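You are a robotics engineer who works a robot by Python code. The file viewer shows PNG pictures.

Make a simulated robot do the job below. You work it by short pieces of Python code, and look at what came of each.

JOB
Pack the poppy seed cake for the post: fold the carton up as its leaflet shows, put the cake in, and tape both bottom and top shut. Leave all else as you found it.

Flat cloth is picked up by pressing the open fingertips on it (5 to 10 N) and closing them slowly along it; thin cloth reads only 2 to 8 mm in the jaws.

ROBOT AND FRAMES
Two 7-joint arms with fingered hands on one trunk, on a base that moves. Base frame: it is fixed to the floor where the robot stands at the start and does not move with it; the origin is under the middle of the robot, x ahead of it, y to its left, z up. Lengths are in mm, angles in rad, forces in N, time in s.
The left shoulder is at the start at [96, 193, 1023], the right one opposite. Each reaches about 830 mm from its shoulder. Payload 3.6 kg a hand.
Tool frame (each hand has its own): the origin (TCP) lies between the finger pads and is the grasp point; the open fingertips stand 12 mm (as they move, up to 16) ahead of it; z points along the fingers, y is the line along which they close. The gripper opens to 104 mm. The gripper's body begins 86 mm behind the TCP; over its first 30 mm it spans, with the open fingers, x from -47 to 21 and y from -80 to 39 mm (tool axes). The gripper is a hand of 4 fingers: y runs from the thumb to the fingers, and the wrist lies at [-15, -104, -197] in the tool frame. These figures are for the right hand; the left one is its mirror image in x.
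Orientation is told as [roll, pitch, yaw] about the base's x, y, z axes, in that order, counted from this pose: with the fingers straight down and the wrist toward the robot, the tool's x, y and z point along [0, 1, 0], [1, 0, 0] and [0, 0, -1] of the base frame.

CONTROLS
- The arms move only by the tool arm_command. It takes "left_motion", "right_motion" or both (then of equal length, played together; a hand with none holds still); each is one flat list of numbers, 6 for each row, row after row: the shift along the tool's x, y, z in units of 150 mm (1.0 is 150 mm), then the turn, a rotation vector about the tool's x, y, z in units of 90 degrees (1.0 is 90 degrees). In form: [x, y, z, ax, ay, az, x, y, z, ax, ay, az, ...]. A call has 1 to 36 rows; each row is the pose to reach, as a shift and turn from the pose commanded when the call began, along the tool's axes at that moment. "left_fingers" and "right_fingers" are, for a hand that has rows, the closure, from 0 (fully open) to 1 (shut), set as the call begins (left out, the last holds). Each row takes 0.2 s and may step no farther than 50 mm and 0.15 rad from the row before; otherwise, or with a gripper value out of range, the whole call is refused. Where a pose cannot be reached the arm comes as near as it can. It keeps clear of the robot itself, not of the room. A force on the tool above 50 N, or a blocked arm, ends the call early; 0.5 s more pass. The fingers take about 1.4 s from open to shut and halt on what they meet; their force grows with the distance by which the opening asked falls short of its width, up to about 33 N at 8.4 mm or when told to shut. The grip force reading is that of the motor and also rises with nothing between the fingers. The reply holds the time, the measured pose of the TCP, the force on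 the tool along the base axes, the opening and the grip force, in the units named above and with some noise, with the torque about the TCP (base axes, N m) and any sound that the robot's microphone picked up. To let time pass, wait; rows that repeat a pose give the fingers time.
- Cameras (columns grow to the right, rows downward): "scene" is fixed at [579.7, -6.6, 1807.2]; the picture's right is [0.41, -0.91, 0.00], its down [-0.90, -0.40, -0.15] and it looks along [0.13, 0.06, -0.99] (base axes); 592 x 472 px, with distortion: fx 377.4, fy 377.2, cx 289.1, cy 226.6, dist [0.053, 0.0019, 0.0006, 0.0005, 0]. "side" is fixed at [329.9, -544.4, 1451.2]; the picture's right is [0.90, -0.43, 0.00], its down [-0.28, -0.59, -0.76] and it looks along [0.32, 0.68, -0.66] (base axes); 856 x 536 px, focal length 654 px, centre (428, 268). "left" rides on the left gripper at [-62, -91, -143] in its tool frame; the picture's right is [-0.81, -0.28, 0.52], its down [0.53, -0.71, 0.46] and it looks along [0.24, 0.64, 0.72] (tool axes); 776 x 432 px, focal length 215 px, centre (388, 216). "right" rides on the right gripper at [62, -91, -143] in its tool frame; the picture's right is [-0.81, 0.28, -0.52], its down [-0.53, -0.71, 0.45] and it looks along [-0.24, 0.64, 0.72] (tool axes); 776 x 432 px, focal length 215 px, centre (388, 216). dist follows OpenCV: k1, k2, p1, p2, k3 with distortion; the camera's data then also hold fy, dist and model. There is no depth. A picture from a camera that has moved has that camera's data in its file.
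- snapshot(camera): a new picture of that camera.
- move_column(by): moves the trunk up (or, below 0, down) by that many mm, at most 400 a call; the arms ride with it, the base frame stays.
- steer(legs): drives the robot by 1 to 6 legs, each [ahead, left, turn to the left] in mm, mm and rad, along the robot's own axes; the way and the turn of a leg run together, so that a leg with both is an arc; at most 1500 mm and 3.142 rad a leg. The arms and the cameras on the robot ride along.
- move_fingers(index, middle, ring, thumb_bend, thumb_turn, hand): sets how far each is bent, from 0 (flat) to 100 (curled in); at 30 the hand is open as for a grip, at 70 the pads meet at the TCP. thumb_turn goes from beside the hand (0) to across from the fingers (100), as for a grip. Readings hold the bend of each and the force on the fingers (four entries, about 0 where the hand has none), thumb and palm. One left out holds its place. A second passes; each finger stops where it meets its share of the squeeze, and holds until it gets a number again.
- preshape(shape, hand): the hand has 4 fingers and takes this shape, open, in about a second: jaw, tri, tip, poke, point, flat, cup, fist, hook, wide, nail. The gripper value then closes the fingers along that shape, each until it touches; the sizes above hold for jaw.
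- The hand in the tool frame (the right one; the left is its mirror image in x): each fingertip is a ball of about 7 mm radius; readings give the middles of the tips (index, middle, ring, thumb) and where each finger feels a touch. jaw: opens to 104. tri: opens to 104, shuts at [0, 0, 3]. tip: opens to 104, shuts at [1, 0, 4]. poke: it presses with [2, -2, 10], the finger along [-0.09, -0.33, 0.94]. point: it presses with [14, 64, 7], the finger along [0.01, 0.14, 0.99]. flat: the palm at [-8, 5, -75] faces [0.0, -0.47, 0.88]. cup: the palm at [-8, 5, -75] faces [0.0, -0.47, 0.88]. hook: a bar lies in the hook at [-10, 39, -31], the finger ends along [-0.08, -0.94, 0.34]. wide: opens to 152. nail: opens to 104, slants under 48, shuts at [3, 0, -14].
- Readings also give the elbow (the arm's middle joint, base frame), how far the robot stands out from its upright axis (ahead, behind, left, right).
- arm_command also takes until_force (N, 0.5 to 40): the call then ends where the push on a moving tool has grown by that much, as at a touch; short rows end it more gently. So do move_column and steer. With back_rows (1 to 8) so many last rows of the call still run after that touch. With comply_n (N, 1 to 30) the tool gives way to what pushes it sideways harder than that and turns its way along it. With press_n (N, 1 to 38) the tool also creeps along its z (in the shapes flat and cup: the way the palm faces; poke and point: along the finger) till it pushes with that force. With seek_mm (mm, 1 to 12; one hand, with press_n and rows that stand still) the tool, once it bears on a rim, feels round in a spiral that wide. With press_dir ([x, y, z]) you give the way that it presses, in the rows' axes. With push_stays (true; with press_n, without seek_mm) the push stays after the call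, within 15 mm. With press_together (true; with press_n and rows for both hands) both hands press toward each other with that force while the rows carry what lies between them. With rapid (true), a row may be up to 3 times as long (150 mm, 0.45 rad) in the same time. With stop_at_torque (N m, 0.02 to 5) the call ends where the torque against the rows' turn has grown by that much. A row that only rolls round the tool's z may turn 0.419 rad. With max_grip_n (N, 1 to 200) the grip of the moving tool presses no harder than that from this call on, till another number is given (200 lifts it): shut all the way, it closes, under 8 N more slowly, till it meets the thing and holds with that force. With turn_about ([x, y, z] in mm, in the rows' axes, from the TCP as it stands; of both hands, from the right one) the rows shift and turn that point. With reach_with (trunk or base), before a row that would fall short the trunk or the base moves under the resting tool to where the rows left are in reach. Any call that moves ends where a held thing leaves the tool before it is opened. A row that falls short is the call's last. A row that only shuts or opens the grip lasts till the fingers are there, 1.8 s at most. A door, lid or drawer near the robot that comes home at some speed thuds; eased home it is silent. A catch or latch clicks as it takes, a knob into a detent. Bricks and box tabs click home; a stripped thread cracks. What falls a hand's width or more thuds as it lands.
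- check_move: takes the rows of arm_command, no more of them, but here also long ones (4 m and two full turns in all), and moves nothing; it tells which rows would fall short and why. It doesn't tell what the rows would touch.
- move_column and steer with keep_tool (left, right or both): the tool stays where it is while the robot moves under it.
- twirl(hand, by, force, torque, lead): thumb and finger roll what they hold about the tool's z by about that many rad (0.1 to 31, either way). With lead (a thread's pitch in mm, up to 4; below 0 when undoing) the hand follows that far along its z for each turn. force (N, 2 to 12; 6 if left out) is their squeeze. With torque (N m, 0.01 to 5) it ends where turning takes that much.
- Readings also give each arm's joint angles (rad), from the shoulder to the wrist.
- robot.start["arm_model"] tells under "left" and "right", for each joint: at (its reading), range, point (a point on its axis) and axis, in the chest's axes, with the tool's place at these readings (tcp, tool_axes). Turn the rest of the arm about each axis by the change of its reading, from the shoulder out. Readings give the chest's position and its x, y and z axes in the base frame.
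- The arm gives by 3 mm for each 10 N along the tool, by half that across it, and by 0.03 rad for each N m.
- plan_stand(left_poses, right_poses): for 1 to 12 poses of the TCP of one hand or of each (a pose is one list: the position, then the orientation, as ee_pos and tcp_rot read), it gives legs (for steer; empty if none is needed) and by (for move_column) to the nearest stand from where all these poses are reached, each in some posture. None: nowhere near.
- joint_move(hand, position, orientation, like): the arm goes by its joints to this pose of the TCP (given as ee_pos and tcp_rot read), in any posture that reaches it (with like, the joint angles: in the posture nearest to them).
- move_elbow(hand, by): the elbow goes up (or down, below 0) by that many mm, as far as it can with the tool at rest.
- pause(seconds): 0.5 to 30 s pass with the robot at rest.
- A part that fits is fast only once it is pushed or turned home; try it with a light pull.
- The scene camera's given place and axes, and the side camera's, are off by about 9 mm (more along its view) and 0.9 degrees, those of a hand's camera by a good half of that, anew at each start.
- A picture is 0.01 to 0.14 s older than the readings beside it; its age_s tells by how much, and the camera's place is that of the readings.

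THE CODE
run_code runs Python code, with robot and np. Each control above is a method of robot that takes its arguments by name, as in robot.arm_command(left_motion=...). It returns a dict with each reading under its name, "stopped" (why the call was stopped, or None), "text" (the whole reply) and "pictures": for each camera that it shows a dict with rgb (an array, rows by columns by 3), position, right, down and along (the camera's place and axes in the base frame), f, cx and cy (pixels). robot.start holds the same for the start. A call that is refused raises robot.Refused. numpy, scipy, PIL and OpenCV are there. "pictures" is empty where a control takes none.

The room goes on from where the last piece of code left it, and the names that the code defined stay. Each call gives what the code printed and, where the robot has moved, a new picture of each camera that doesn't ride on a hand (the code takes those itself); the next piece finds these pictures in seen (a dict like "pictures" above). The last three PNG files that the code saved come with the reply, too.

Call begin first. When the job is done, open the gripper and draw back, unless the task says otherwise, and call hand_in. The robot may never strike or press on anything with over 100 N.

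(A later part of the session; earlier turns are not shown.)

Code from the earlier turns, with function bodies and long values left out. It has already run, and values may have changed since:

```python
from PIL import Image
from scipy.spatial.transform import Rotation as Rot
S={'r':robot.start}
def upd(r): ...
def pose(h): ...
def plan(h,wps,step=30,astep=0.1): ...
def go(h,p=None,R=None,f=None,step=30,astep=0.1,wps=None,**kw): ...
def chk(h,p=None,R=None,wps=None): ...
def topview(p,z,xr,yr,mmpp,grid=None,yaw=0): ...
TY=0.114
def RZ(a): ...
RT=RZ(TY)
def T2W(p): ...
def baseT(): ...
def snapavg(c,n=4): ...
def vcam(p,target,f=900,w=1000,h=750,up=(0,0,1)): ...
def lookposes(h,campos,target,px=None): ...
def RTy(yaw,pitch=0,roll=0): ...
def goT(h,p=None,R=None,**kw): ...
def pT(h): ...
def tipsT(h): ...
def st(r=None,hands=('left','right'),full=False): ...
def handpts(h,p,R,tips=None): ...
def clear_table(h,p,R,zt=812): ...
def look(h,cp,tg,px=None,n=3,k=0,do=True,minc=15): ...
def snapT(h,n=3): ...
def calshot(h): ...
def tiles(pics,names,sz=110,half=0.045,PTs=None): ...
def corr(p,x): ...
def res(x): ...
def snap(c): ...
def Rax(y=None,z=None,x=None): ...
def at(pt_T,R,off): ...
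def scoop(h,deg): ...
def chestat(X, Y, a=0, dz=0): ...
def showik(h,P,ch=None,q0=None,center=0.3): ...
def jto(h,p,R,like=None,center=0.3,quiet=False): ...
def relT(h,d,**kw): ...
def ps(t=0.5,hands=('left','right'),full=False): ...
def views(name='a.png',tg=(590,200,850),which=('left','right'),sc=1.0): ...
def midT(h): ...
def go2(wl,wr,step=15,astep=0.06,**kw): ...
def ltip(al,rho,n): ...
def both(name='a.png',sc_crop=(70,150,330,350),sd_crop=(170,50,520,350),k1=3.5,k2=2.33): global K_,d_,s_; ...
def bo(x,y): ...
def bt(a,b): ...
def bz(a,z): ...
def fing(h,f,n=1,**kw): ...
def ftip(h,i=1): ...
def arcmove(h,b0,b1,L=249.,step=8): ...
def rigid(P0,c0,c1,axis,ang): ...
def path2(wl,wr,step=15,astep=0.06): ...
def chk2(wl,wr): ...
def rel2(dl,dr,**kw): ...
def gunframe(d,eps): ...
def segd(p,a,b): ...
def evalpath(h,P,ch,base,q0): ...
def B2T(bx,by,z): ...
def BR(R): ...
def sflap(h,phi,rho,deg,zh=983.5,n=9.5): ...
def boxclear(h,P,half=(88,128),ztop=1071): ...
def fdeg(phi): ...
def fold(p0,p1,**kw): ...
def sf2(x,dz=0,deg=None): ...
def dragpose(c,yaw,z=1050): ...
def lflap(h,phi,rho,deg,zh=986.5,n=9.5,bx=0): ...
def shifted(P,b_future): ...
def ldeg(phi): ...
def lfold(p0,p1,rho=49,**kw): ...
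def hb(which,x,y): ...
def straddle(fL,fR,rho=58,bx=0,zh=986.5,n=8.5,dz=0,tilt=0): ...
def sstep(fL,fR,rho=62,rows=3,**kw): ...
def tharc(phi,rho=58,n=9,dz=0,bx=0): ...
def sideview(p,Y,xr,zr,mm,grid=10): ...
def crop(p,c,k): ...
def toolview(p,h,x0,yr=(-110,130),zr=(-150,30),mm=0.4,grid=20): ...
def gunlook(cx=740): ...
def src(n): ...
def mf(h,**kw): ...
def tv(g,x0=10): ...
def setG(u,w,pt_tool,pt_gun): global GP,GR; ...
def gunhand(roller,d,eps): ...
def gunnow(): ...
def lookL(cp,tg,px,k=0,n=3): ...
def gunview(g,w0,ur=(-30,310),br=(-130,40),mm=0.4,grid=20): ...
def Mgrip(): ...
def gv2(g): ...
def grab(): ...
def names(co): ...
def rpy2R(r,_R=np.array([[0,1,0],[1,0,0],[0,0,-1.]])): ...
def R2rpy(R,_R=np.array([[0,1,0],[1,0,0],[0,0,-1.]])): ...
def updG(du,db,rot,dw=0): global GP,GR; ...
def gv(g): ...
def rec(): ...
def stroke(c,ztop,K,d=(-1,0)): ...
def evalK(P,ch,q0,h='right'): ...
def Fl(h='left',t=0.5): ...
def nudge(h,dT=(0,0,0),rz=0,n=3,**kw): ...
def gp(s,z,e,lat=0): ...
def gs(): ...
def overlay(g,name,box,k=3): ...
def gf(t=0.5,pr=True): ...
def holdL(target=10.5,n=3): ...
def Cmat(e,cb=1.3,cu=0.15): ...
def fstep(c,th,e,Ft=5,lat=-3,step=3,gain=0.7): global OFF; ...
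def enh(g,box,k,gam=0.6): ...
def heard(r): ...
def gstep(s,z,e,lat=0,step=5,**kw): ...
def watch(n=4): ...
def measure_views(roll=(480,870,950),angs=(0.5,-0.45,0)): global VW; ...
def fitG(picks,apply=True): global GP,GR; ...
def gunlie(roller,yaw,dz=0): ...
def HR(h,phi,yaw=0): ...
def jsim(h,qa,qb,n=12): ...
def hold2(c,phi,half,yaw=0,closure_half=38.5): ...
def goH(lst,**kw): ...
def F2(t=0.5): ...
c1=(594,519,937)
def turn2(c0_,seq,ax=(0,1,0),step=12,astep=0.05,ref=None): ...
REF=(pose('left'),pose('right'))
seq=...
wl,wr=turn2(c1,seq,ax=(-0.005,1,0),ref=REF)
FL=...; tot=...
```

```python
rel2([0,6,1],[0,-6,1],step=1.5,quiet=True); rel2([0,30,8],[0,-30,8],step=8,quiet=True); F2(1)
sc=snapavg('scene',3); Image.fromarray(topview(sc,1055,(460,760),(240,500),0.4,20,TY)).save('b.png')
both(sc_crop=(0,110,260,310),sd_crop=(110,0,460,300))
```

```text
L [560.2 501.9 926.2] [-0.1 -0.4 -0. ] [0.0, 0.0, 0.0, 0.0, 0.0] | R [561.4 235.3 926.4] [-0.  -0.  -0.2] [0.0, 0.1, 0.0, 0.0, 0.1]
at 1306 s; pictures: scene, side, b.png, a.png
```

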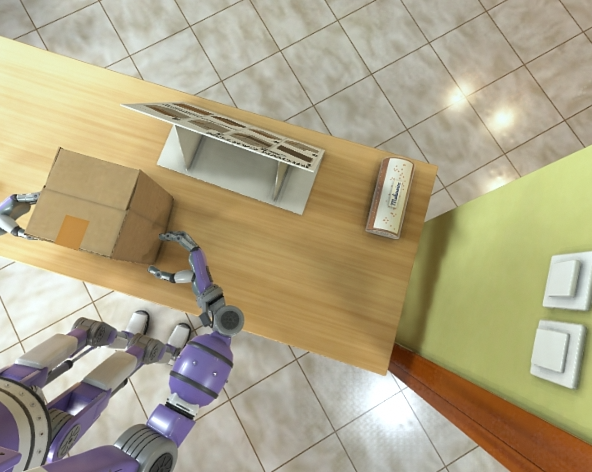

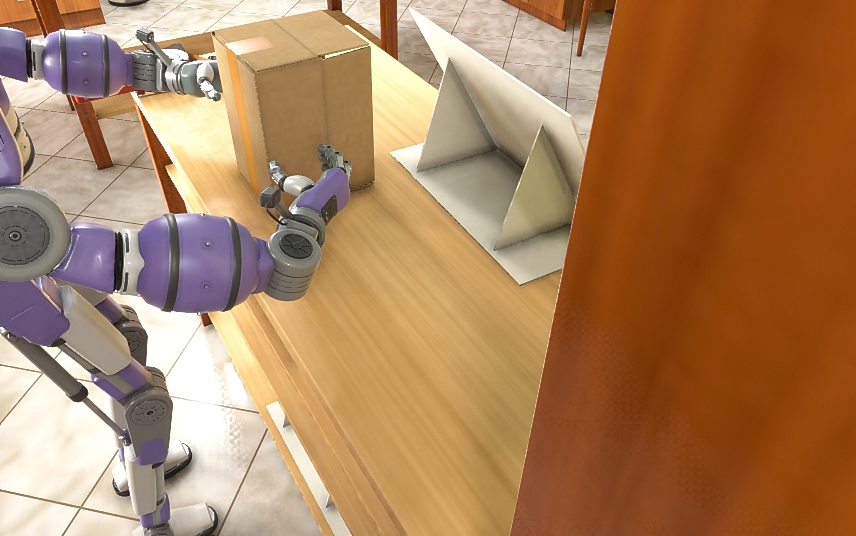

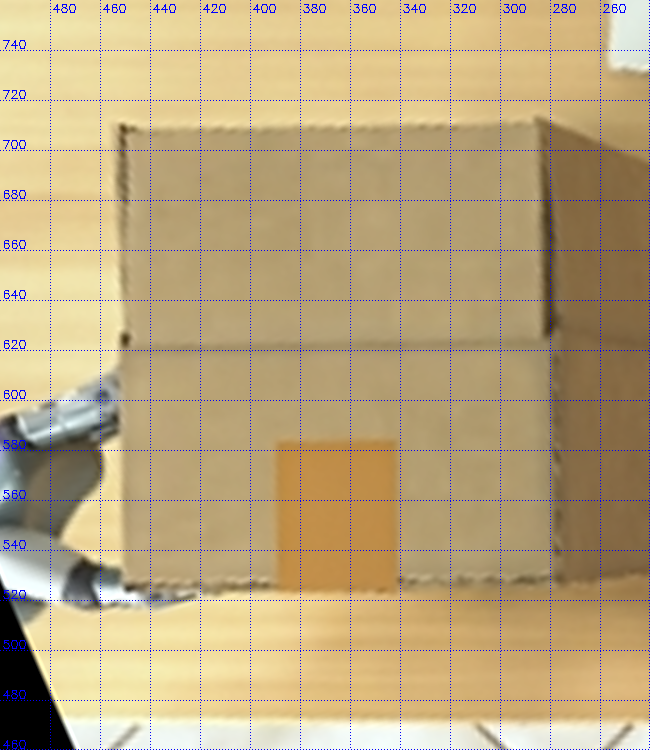

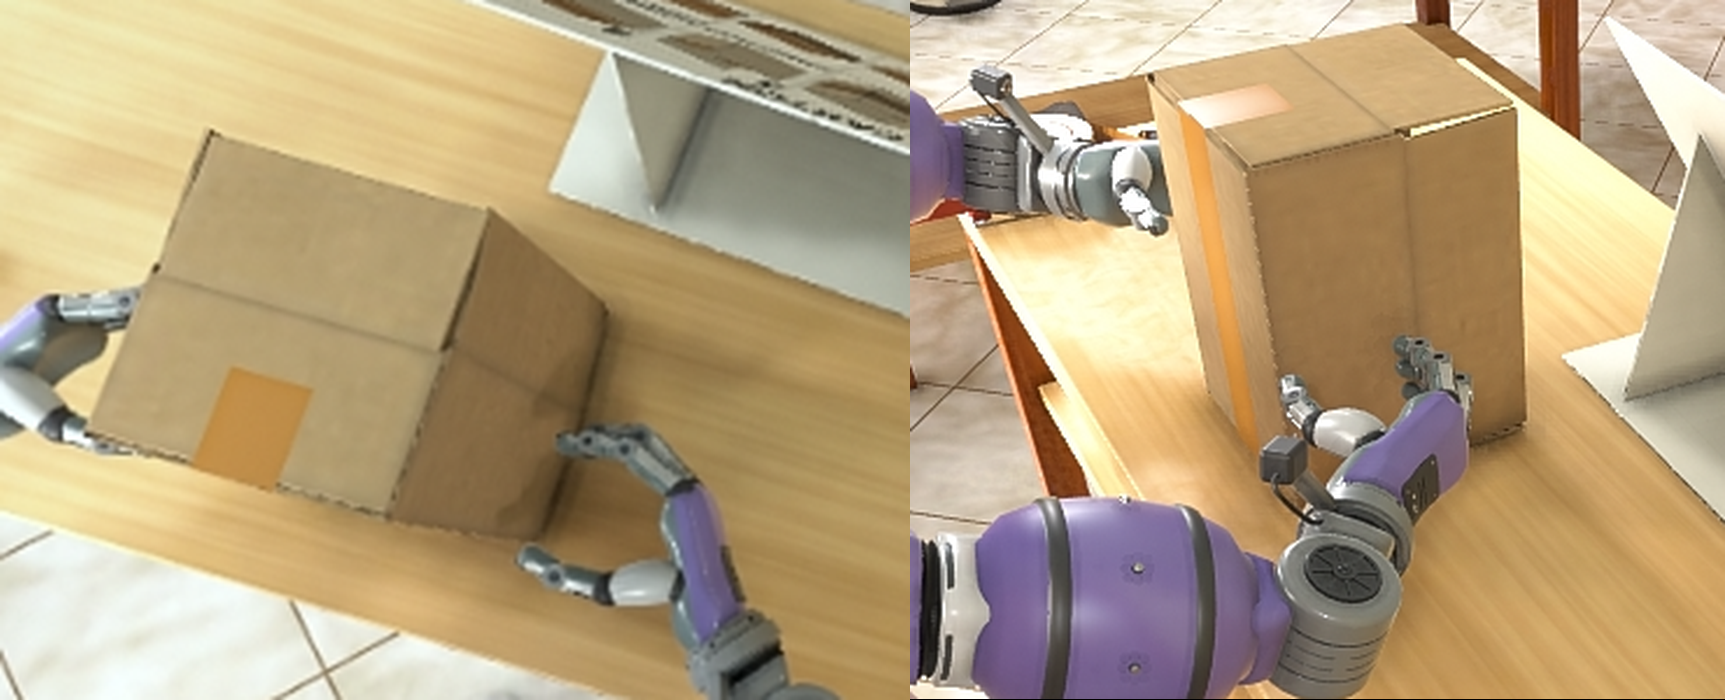

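```python
def hold2(c,phi,half,yaw=0,lean=0,tb=-0.015):
    out=[]; Rl=RT@Rot.from_euler('x',lean).as_matrix()@RT.T
    for h,s in (('left',1),('right',-1)):
        R=RZ(yaw)@Rl@HR(h,phi,0)@Rot.from_euler('x',tb).as_matrix(); sx=1 if h=='left' else -1
        pt_=np.array(c,float)+s*half*(RT.T@RZ(yaw)@Rl@T2W([0,1,0]))
        out.append(at(pt_,R,[sx*4,0,11]))
    return out
c2=(577,368.3,927)
goH([((565,368,935),-40,125,0.01,0.031),((572,368,930),-80,125,0.01,0.031),(c2,-120,120,0.01,0.031)],step=20,astep=0.08,fl=0.2,fr=0.2)
goH([(c2,-120,94,0.01,0.031)],step=8); F2(); print(tipsT('left').round().tolist(),tipsT('right').round().tolist())
half=90.5
for i in range(7):
    goH([(c2,-120,half,0.01,0.031)],step=2); FL,FR=F2(); sq=(FL[1]-FR[1])/2
    if sq>7: break
    half-=1.2 if sq>0.5 else 2
print(half)
both(sc_crop=(0,110,260,310),sd_crop=(110,0,460,300))
```

```text
L [578.2 474.5 928.3] [0.1 0.2 0.1] [0.0, 0.0, 0.1, 0.0, 0.0] | R [579.4 263.7 920.1] [-0.2 -0.2 -0.3] [0.1, 0.1, 0.0, 0.1, 0.1]
[[560.0, 472.0, 883.0], [544.0, 471.0, 891.0], [529.0, 476.0, 899.0], [604.0, 469.0, 971.0]] [[561.0, 267.0, 875.0], [545.0, 268.0, 884.0], [531.0, 264.0, 891.0], [604.0, 266.0, 963.0]]
L [579.8 471.8 928.6] [0.  0.1 0. ] [0.0, 0.0, 0.0, 0.0, 0.0] | R [583.4 267.3 921.2] [-0.3 -0.2 -0.2] [0.0, 0.0, 0.0, 0.0, 0.0]
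L [579.8 467.2 928. ] [0.4 2.9 0.9] [0.1, 2.1, 0.0, 0.0, 1.6] | R [582.  266.5 922.6] [-0.  -3.  -0.5] [0.0, 0.7, 0.0, 0.1, 2.5]
L [581.  468.2 928.5] [0.  7.1 0.4] [0.0, 0.9, 0.0, 0.0, 5.9] | R [580.7 269.  923.4] [ 0.4 -7.5  0.7] [0.1, 0.5, 0.0, 0.0, 6.1]
87.3
at 1318 s; pictures: scene, side, a.png
```

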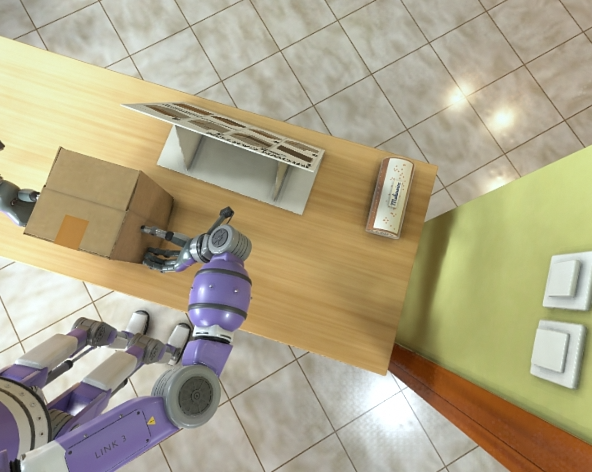

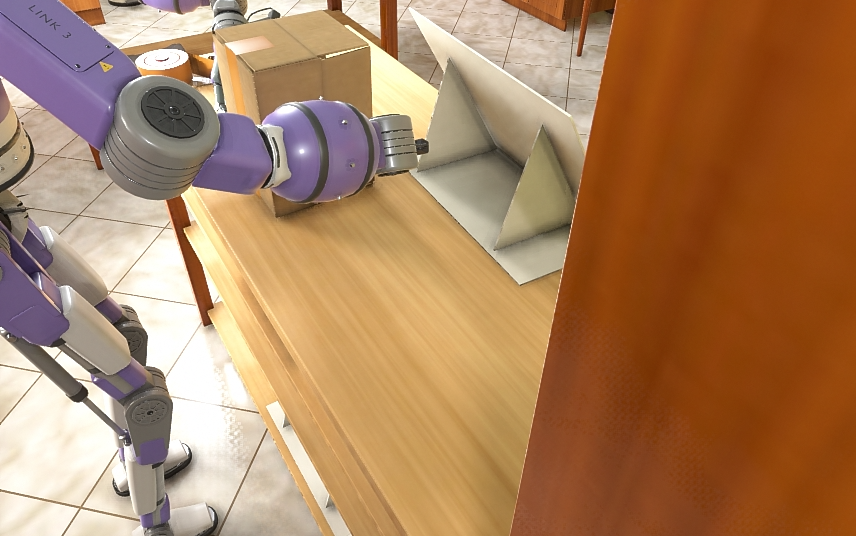

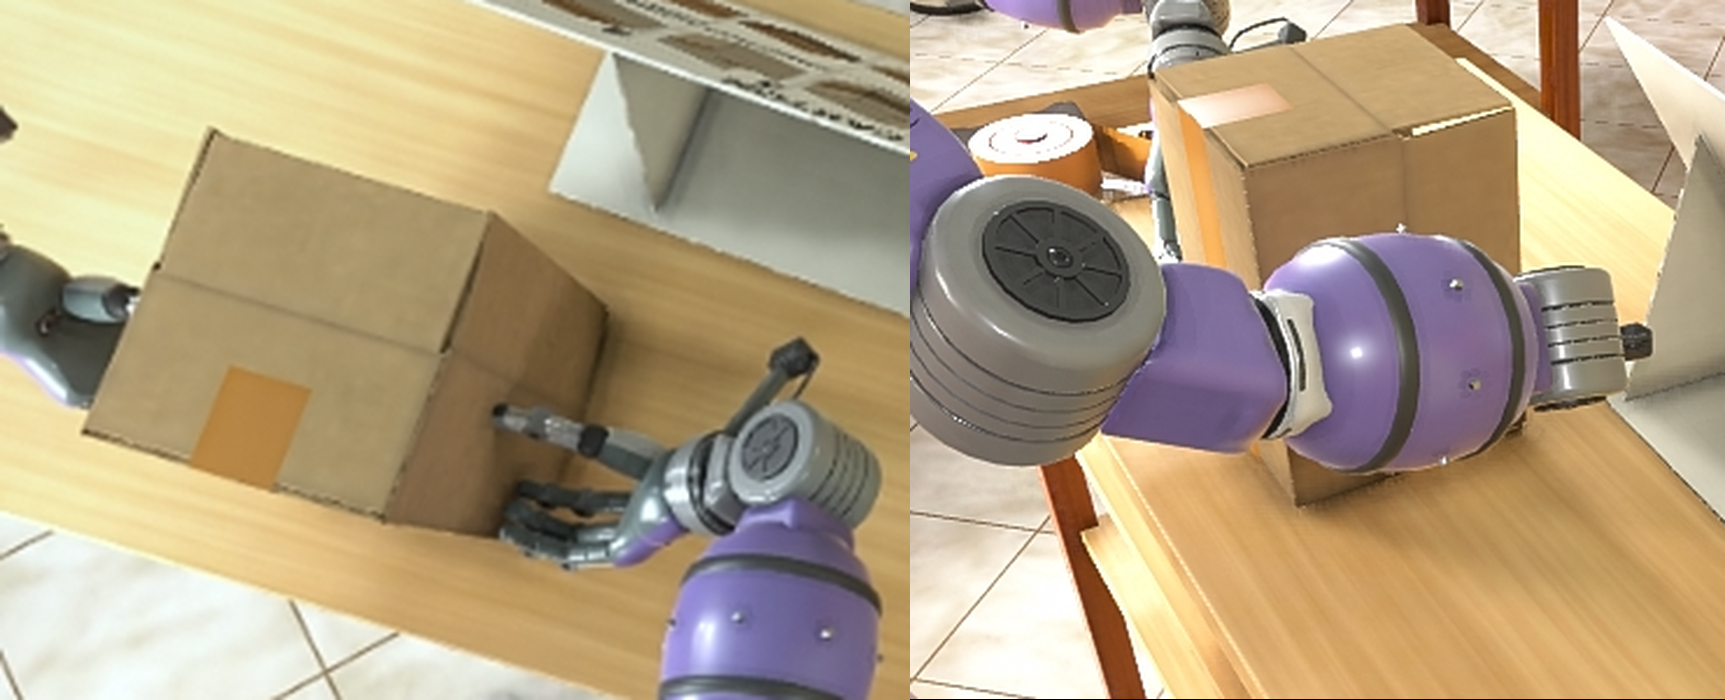

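```python
def tipx(aL,aR,dz=0):
    rows={}
    for h,a_ in (('left',aL),('right',aR)):
        rows[h+'_motion']=[0,0,dz/2/150,a_/2/(np.pi/2),0,0, 0,0,dz/150,a_/(np.pi/2),0,0]
    return upd(robot.arm_command(**rows))
for i in range(3):
    r=S['r']; sh=[]
    for h in ('left','right'):
        ff=r[h+'_finger forces']; sh.append(ff[4]-sum(ff[:3]))
    if max(abs(sh[0]),abs(sh[1]))<2.2 and min(r['left_finger forces'][4],r['right_finger forces'][4])>3: break
    tipx(float(np.clip(sh[0]*0.0035,-.02,.02)),float(np.clip(sh[1]*0.0035,-.02,.02)),0.4 if i==0 else 0); F2()
REF=(pose('left'),pose('right'))
seq=[((577,368.3,955),0),((580,368.3,968),-20),((586,368.3,965),-50),((592,368.3,945),-75),((595,368.3,915),-90),((595,368.3,868),-90)]
wl,wr=turn2(c2,seq,ax=(-0.01,1,0),ref=REF)
print(chk2(wl,wr))
go2(wl[:1],wr[:1],step=6,quiet=True); FL,FR=F2()
if FL[1]>4:
    go2(wl[1:3],wr[1:3],step=10,astep=0.05,quiet=True); FL,FR=F2()
if FL[1]>4:
    go2(wl[3:5],wr[3:5],step=10,astep=0.05,quiet=True); FL,FR=F2()
both(sc_crop=(0,110,260,310),sd_crop=(110,0,460,300))
```

```text
L [580.7 468.8 928.2] [0.5 8.6 0.2] [0.0, 7.1, 0.0, 0.0, 1.6] | R [580.5 269.  922.4] [ 0.3 -9.4  1.8] [0.0, 9.4, 0.0, 0.0, 0.1]
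L [580.3 468.8 927. ] [-0.1  8.9 -0.2] [0.1, 2.5, 0.0, 0.0, 5.1] | R [580.4 269.3 923.4] [-0.2 -8.1  0.3] [0.1, 2.2, 0.0, 0.0, 5.5]
L [580.1 467.8 928.4] [-0.1  7.  -0.2] [0.0, 5.8, 0.0, 0.0, 2.8] | R [582.1 268.3 921.8] [ 0.2 -7.4 -0.5] [0.0, 6.2, 0.0, 0.1, 2.6]
every row is in reach
left 
L [582.  468.6 955.7] [ 0.5  7.  -0.3] [0.0, 3.7, 0.1, 0.0, 3.4] | R [580.8 268.3 950. ] [-0.3 -6.6 -1.2] [0.1, 4.2, 0.0, 0.1, 2.7]
L [585.7 468.4 968.3] [-0.4  7.1  0.5] [0.0, 5.7, 0.0, 0.0, 1.3] | R [594.5 267.7 964.7] [ 0.2 -6.8 -0.8] [0.1, 6.4, 0.0, 0.1, 0.7]
L [593.5 467.1 919.1] [-0.7  9.7  0.3] [0.1, 6.3, 0.0, 0.0, 3.5] | R [600.9 267.8 919.5] [ 0.7 -9.2 -0.8] [0.0, 6.9, 0.0, 0.0, 3.0]
at 1333 s; pictures: scene, side, a.png
```

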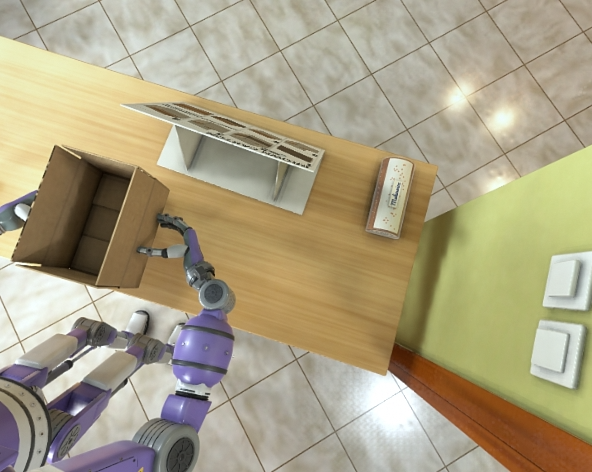

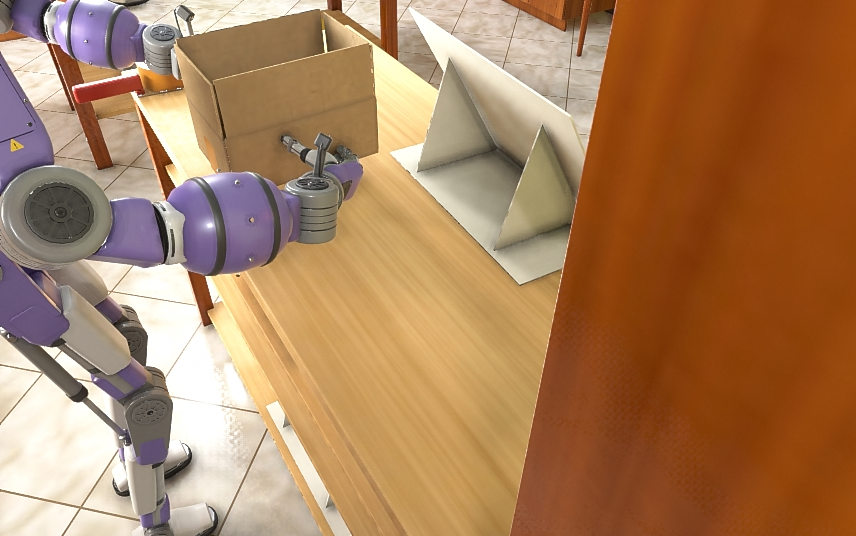

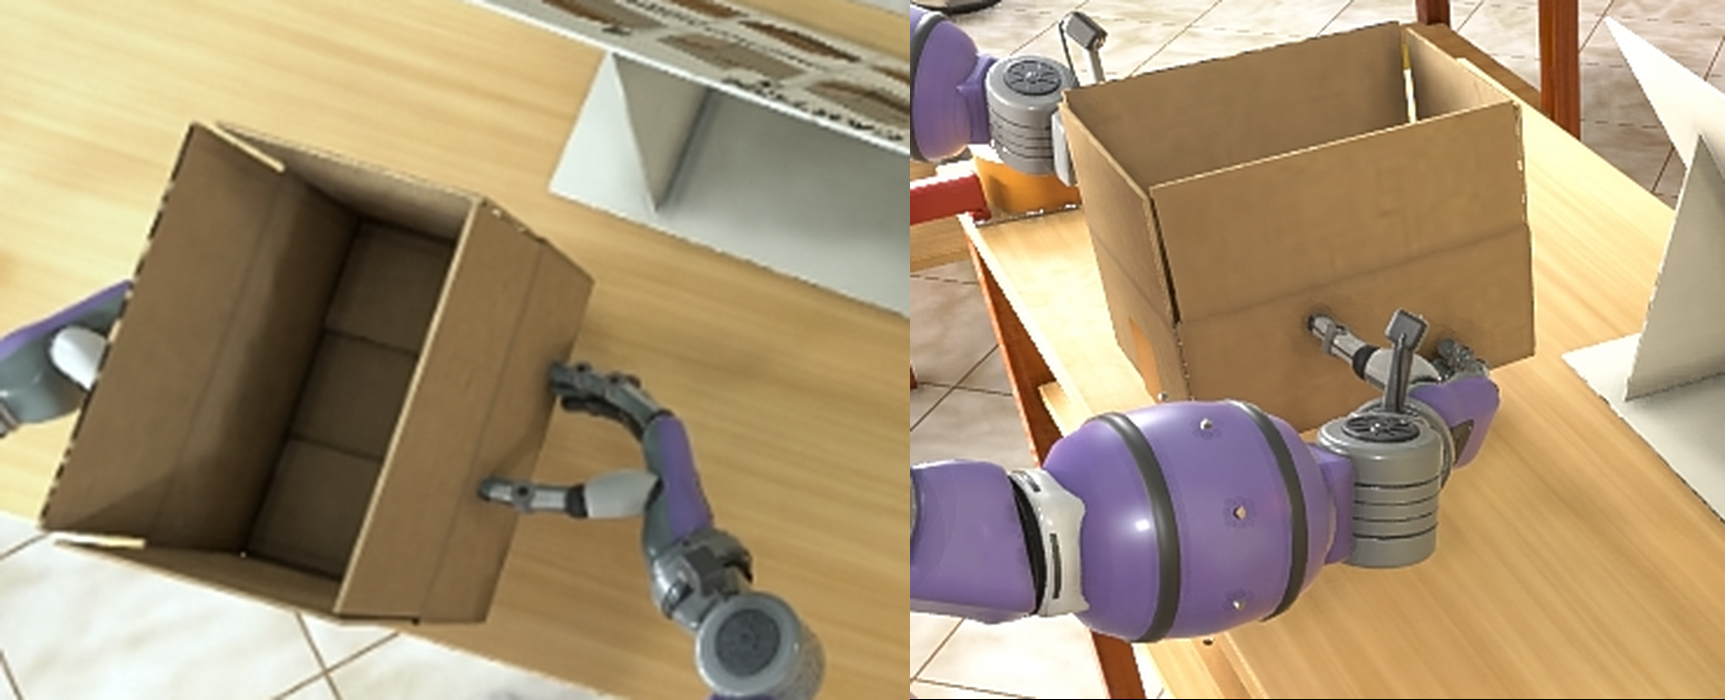

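```python
go2(wl[5:],wr[5:],step=8,quiet=True); FL,FR=F2()
for d in (6,3,2,2,2,2,2):
    rel2([0,0,-d],[0,0,-d],step=2,quiet=True); FL,FR=F2()
    if FL[2]+FR[2]>1.5 or FL[1]<2.5: break
print(tipsT('left').round().tolist(),tipsT('right').round().tolist())
for i in range(4):
    rel2([0,1.2,0],[0,-1.2,0],step=0.6,quiet=True); F2()
rel2([0,30,15],[0,-30,15],step=8,quiet=True)
rel2([0,20,150],[0,-20,150],step=20,quiet=True); F2()
both(sc_crop=(0,110,260,310),sd_crop=(110,0,460,300))
sc=snapavg('scene',3); Image.fromarray(topview(sc,988,(440,760),(240,500),0.4,20,TY)).save('b.png')
```

```text
L [592.  467.5 873.2] [-0.2 10.9 -0. ] [0.0, 7.2, 0.0, 0.0, 3.7] | R [602.2 269.5 871.5] [  0.8 -10.8  -1.2] [0.0, 7.6, 0.0, 0.1, 3.1]
L [591.2 467.7 866.7] [-0.5 10.5 -0.4] [0.0, 6.1, 0.0, 0.1, 4.2] | R [601.2 268.9 865.4] [  1.  -10.5  -0.8] [0.0, 6.9, 0.0, 0.1, 3.6]
L [591.6 468.3 863.7] [-0.9 10.2 -0.2] [0.0, 7.3, 0.0, 0.0, 3.1] | R [603.2 268.3 863.1] [  0.5 -10.3  -0.5] [0.0, 7.4, 0.0, 0.0, 2.9]
L [591.6 468.  861.3] [-0.7 10.2 -0.1] [0.0, 7.2, 0.0, 0.0, 2.9] | R [602.6 269.3 862.4] [ 0.6 -9.9 -0.8] [0.0, 8.1, 0.1, 0.0, 2.1]
L [590.9 467.7 860.1] [-0.4 10.9  0.4] [0.0, 6.5, 0.9, 0.0, 3.9] | R [602.5 268.6 859.3] [ -0.5 -10.7   2.2] [0.0, 6.7, 3.7, 0.0, 3.8]
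[[637.0, 466.0, 841.0], [628.0, 466.0, 826.0], [620.0, 469.0, 812.0], [549.0, 462.0, 884.0]] [[648.0, 274.0, 840.0], [638.0, 272.0, 825.0], [631.0, 269.0, 812.0], [559.0, 270.0, 884.0]]
L [591.2 467.9 860. ] [-0.1  9.   0.3] [0.0, 7.4, 1.1, 0.1, 1.9] | R [600.6 269.7 859.8] [-0.  -7.7  3.7] [0.0, 7.0, 4.5, 0.1, 2.1]
L [590.9 467.9 860.1] [-0.4  6.4  0.7] [0.0, 5.1, 0.8, 0.1, 1.2] | R [600.9 269.7 859.9] [-0.4 -5.8  3.3] [0.0, 5.6, 4.1, 0.1, 0.5]
L [592.3 469.6 860.5] [-0.5  4.7 -0.4] [0.0, 5.1, 0.0, 0.0, 0.0] | R [600.8 269.6 859.9] [-1.1 -4.1  3.8] [0.0, 5.1, 4.3, 0.0, 0.0]
L [593.3 469.3 860.1] [-0.1  0.8 -0. ] [0.1, 0.6, 0.0, 0.1, 0.0] | R [601.6 270.2 861.2] [-0.1 -0.   2.1] [0.0, 0.0, 2.2, 0.0, 0.2]
L [ 592.7  519.2 1024.5] [-0.2  0.3  0.2] [0.0, 0.0, 0.1, 0.0, 0.0] | R [ 601.6  217.4 1024.5] [-0.1 -0.1 -0.2] [0.0, 0.0, 0.0, 0.0, 0.1]
at 1350 s; pictures: scene, side, a.png, b.png
```

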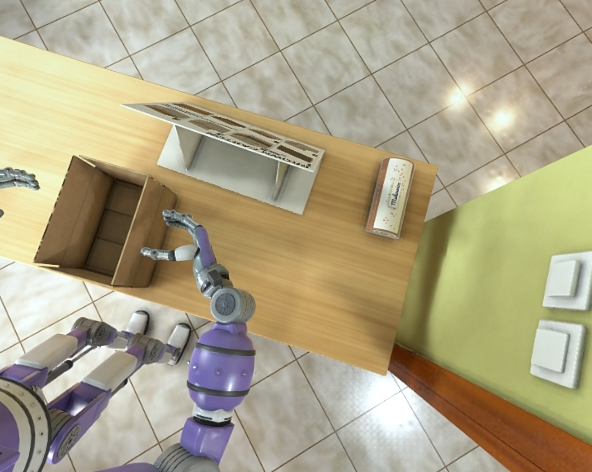

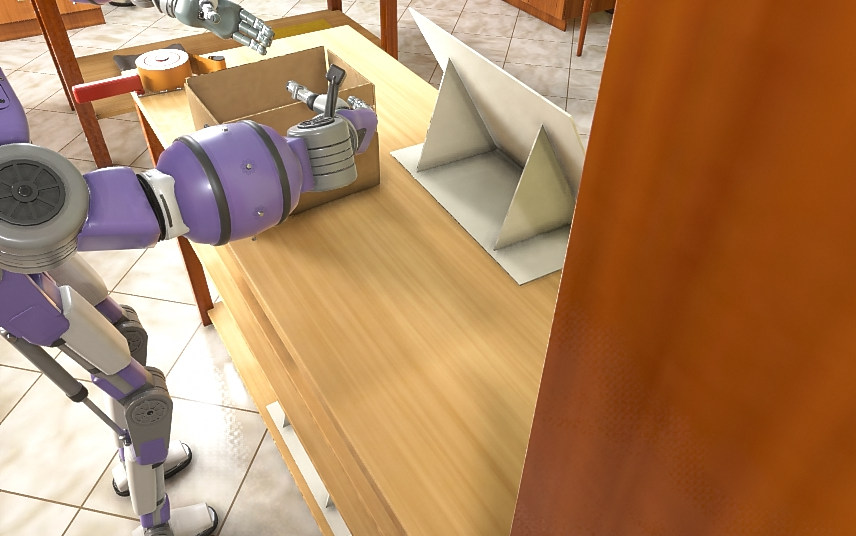

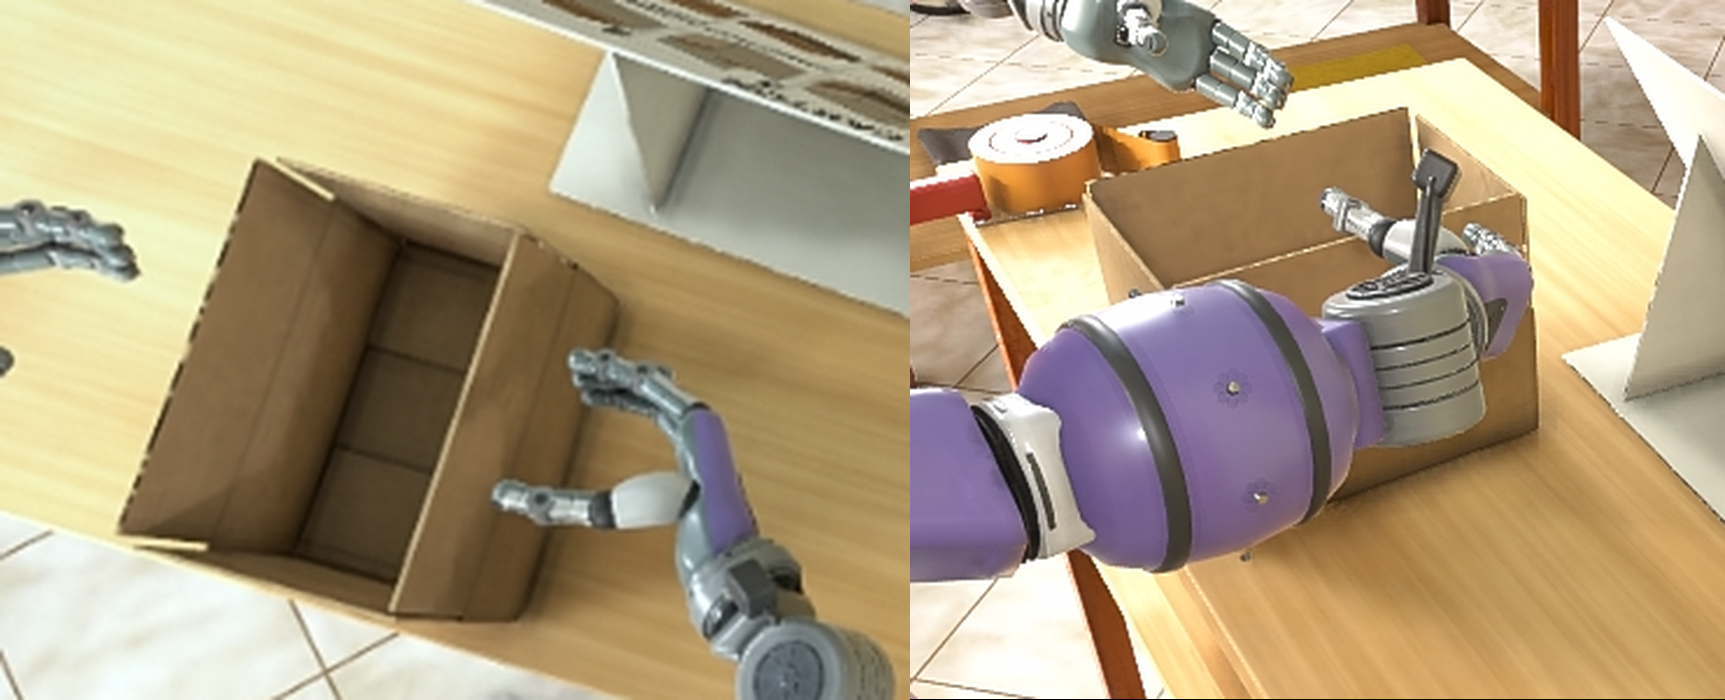

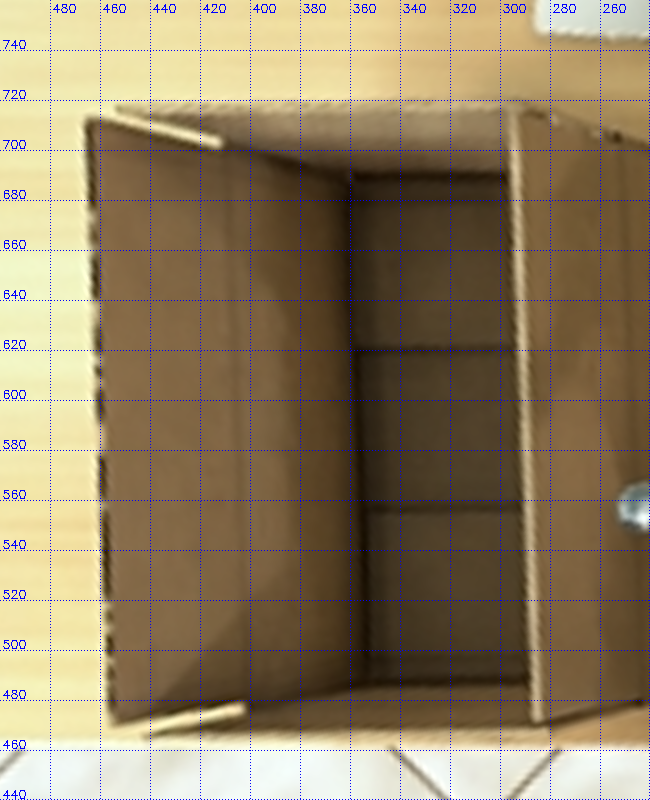

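```python
Image.fromarray(np.hstack([topview(sc,850,(740,1030),(-400,-160),0.4,20,TY),topview(sc,800,(740,1030),(-400,-160),0.4,20,TY)])).save('a.png')
y0=np.pi/2+0.041
W=[dragpose((592,376),y0,1040),dragpose((592,376),y0,966),dragpose((592,330),y0-0.8,966),dragpose((595,260),0,966)]
Pl=plan('right',W); showik('right',Pl[::3]+[Pl[-1]]); print(chk('right',wps=W)[:300])
```

```text
r err 0.0 0.0 q [ 0.17  0.62  0.11  1.59  1.81 -1.2   0.6 ] elb [ 233.   55. 1059.] wr [ 519.   16. 1066.]
r err 0.0 0.0 q [ 0.29  0.64  0.03  1.51  1.84 -1.3   0.34] elb [ 263.   53. 1066.] wr [ 550.   17. 1077.]
r err 0.0 0.0 q [ 0.42  0.69 -0.1   1.45  1.88 -1.36  0.1 ] elb [ 290.   44. 1083.] wr [ 579.   25. 1094.]
r err 0.0 0.0 q [ 0.54  0.73 -0.25  1.42  1.9  -1.39 -0.13] elb [ 315.   35. 1103.] wr [ 604.   40. 1116.]
r err 0.0 0.0 q [ 0.67  0.78 -0.42  1.43  1.92 -1.4  -0.32] elb [ 336.   28. 1124.] wr [ 623.   61. 1141.]
r err 0.0 0.0 q [ 0.8   0.82 -0.58  1.48  1.91 -1.39 -0.5 ] elb [ 353.   22. 1146.] wr [ 634.   88. 1168.]
r err 0.0 0.0 q [ 0.92  0.85 -0.75  1.55  1.88 -1.37 -0.66] elb [ 367.   17. 1168.] wr [ 637.  120. 1195.]
r err 0.0 0.0 q [ 1.04  0.88 -0.9   1.65  1.83 -1.33 -0.79] elb [ 378.   13. 1189.] wr [ 630.  153. 1218.]
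r err 0.0 0.0 q [ 1.16  0.9  -1.05  1.76  1.75 -1.28 -0.9 ] elb [ 387.   11. 1209.] wr [ 615.  186. 1237.]
r err 0.0 0.0 q [ 1.02  0.85 -1.06  1.67  1.67 -1.19 -1.02] elb [ 378.   20. 1177.] wr [ 615.  186. 1163.]
r err 0.0 0.0 q [ 0.91  0.98 -1.01  1.88  1.52 -1.02 -0.68] elb [ 343.   -6. 1180.] wr [ 566.  178. 1163.]
r err 0.0 0.0 q [ 0.81  1.09 -0.99  2.07  1.28 -0.9  -0.27] elb [ 312.  -26. 1189.] wr [ 518.  176. 1163.]
r err 0.0 0.0 q [ 0.69  1.17 -0.96  2.23  0.96 -0.87  0.2 ] elb [ 287.  -39. 1196.] wr [ 472.  182. 1163.]
r err 0.0 0.0 q [ 0.61  1.16 -0.93  2.34  0.66 -0.99  0.62] elb [ 278.  -38. 1188.] wr [ 443.  198. 1163.]
r err 0.0 0.0 q [ 0.58  1.12 -0.95  2.42  0.44 -1.19  0.97] elb [ 278.  -32. 1175.] wr [ 420.  220. 1163.]
r err 0.0 0.0 q [ 0.61  1.06 -1.03  2.47  0.3  -1.43  1.26] elb [ 289.  -20. 1160.] wr [ 405.  245. 1163.]
r err 0.0 0.0 q [ 0.66  1.07 -1.08  2.47  0.3  -1.43  1.29] elb [ 294.  -22. 1166.] wr [ 405.  245. 1163.]
every row is in reach
right fingertips at the last pose, as now bent (base frame): [[525.0, 329.0, 962.0], [527.0, 312.0, 963.0], [530.0, 297.0, 966.0], [427.0, 312.0, 963.0]]
at 1350 s; pictures: scene, side, a.png
```

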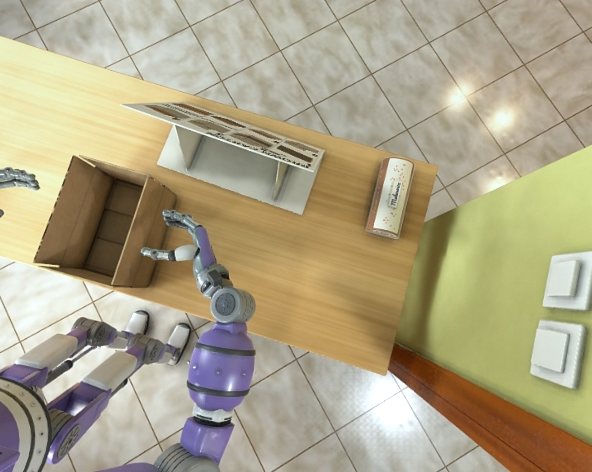

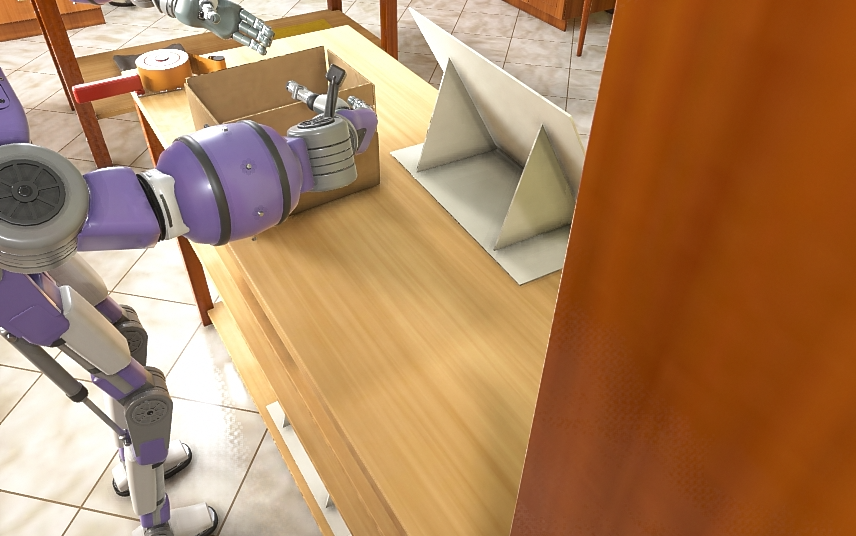

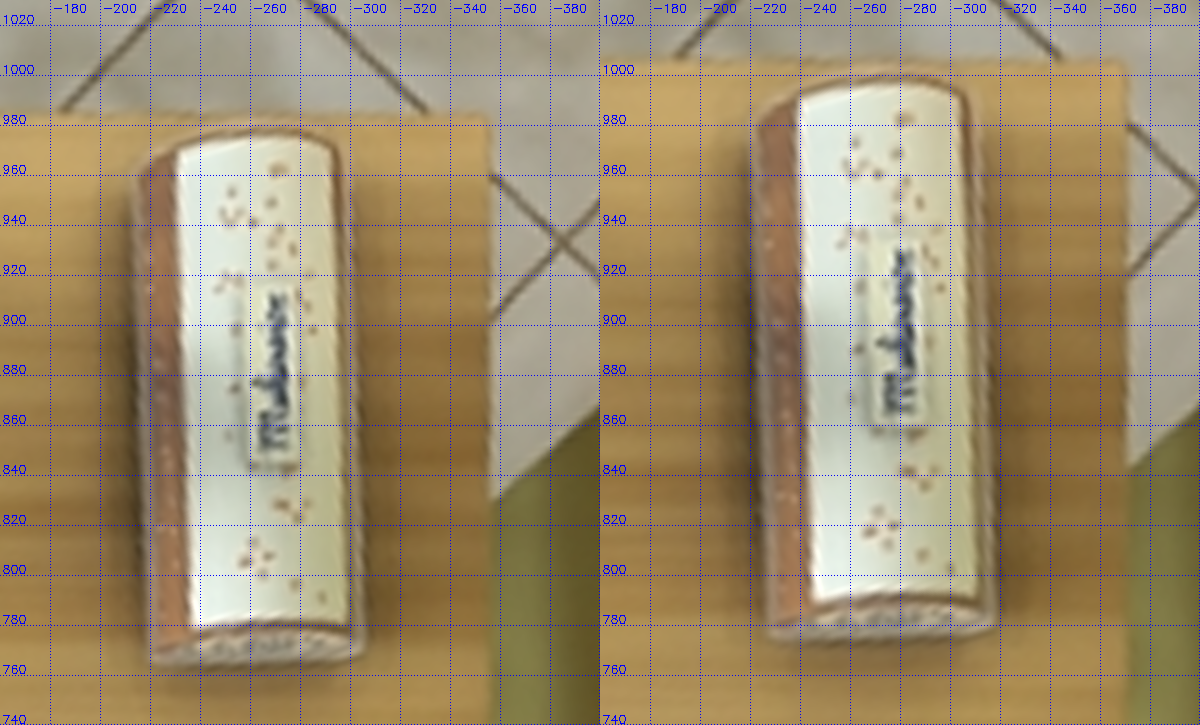

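```python
relT('left',[-40,60,70],step=20,quiet=True)
go('right',*dragpose((592,376),y0,1045),f=0.55,quiet=True)
r=upd(robot.steer(legs=[[-70.,-20.,0.]],keep_tool='right')); print(r['stopped'],baseT())
go('right',*dragpose((592,376),y0,1010),quiet=True)
r=go('right',*dragpose((592,376),y0,966),step=10,until_force=2,quiet=True); Fl('right')
if not r['stopped']:
    fing('right',1.0,1,max_grip_n=15); Fl('right'); print(S['r']['right_finger_gap'])
both(sc_crop=(0,110,260,310),sd_crop=(110,0,460,300))
```

```text
None [119.514 410.872   0.   ]
r [595.5 290.8 966.2] F [ 0.1  0.4 -0. ] M [ 0.03 -0.    0.03] [0.1, 0.0, 0.0, 0.1, 0.1, 0.0]
r [595.7 290.8 966.1] F [0.3 0.1 0.2] M [0.   0.   0.01] [9.5, 4.3, 1.1, 0.0, 14.8, 0.1]
0.0
at 1365 s; pictures: scene, side, a.png
```

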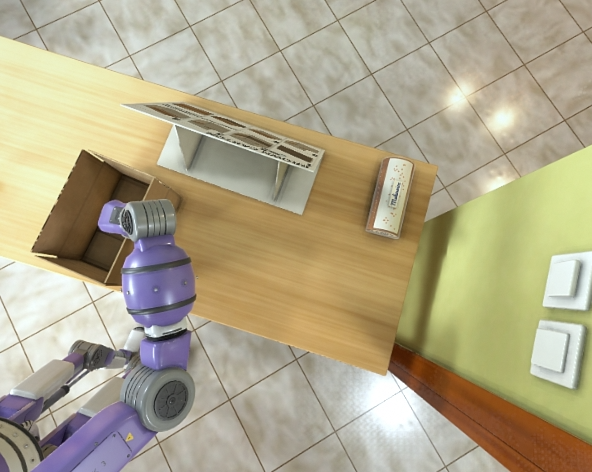

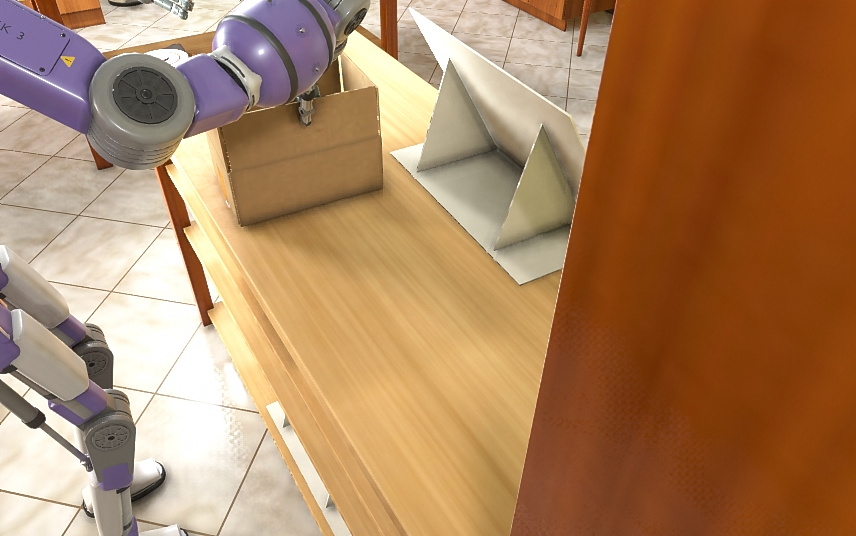

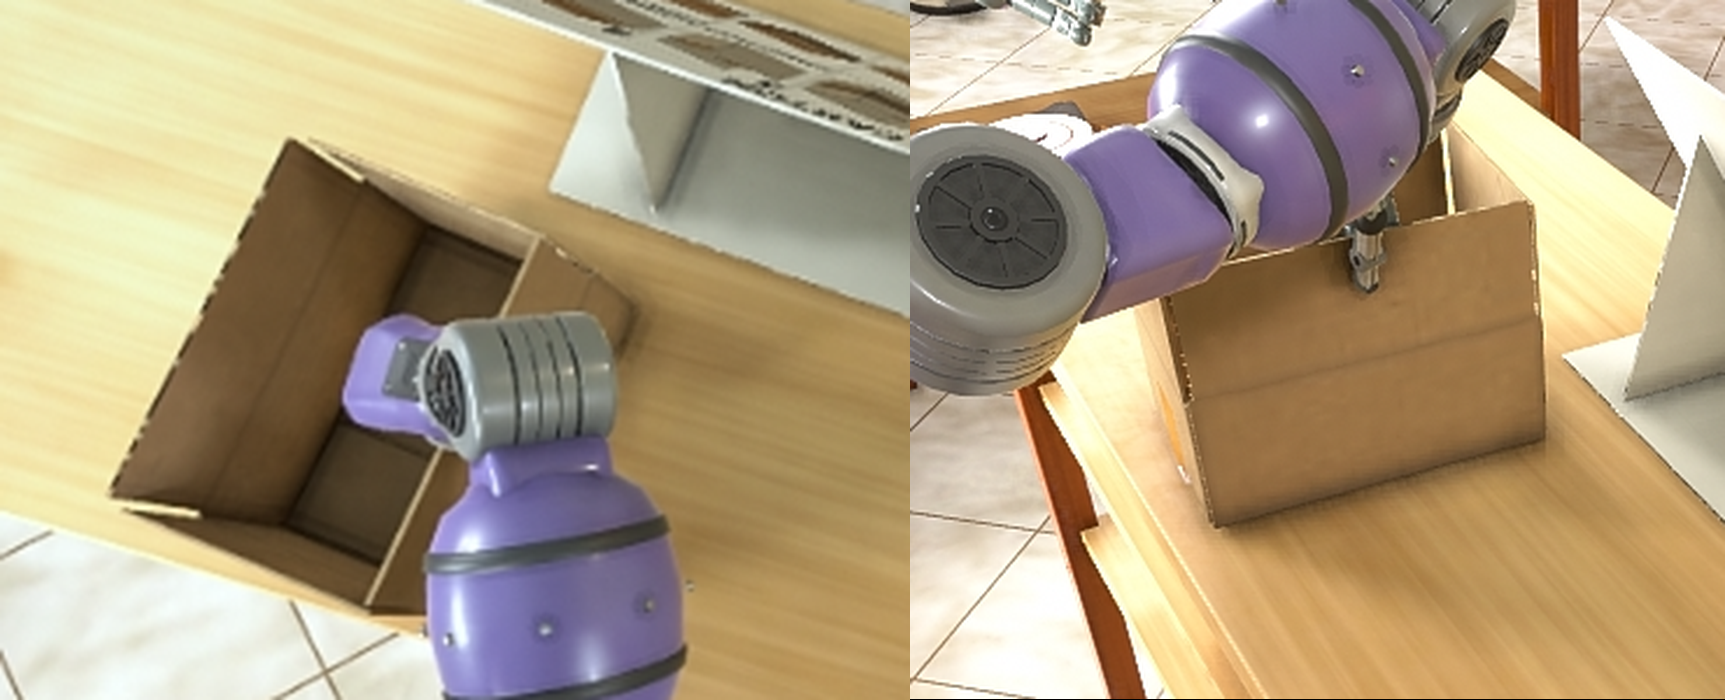

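```python
def dp(c,boxyaw,z=966,off=0.13):
    return (T2W([c[0]-83*np.cos(boxyaw),c[1]-83*np.sin(boxyaw),z]),RTy(boxyaw+off))
ys=np.linspace(y0-0.13,0,8)[1:]; cs=np.linspace([603,373],[595,230],8)[1:]
go('right',wps=[dp(c,y) for c,y in zip(cs,ys)],step=12,astep=0.06,quiet=True); Fl('right')
sc=snapavg('scene',3); Image.fromarray(topview(sc,986,(460,740),(70,390),0.4,20,TY)).save('b.png')
fing('right',0.5,3,max_grip_n=200); relT('right',[0,0,70],step=15,quiet=True); Fl('right')
relT('right',[-30,-120,40],step=25,quiet=True)
sc=snapavg('scene',3); Image.fromarray(topview(sc,986,(460,740),(70,390),0.4,20,TY)).save('c.png')
```

```text
r [512.4 229.2 964.9] F [0.  0.6 0.2] M [0.01 0.02 0.02] [9.1, 3.4, 2.4, 0.0, 14.8, 0.0]
r [ 513.1  230.  1035.7] F [-0.3  0.   0.4] M [ 0.01 -0.   -0.01] [0.1, 0.1, 0.0, 0.0, 0.1, 0.1]
at 1378 s; pictures: scene, side, b.png, c.png
```

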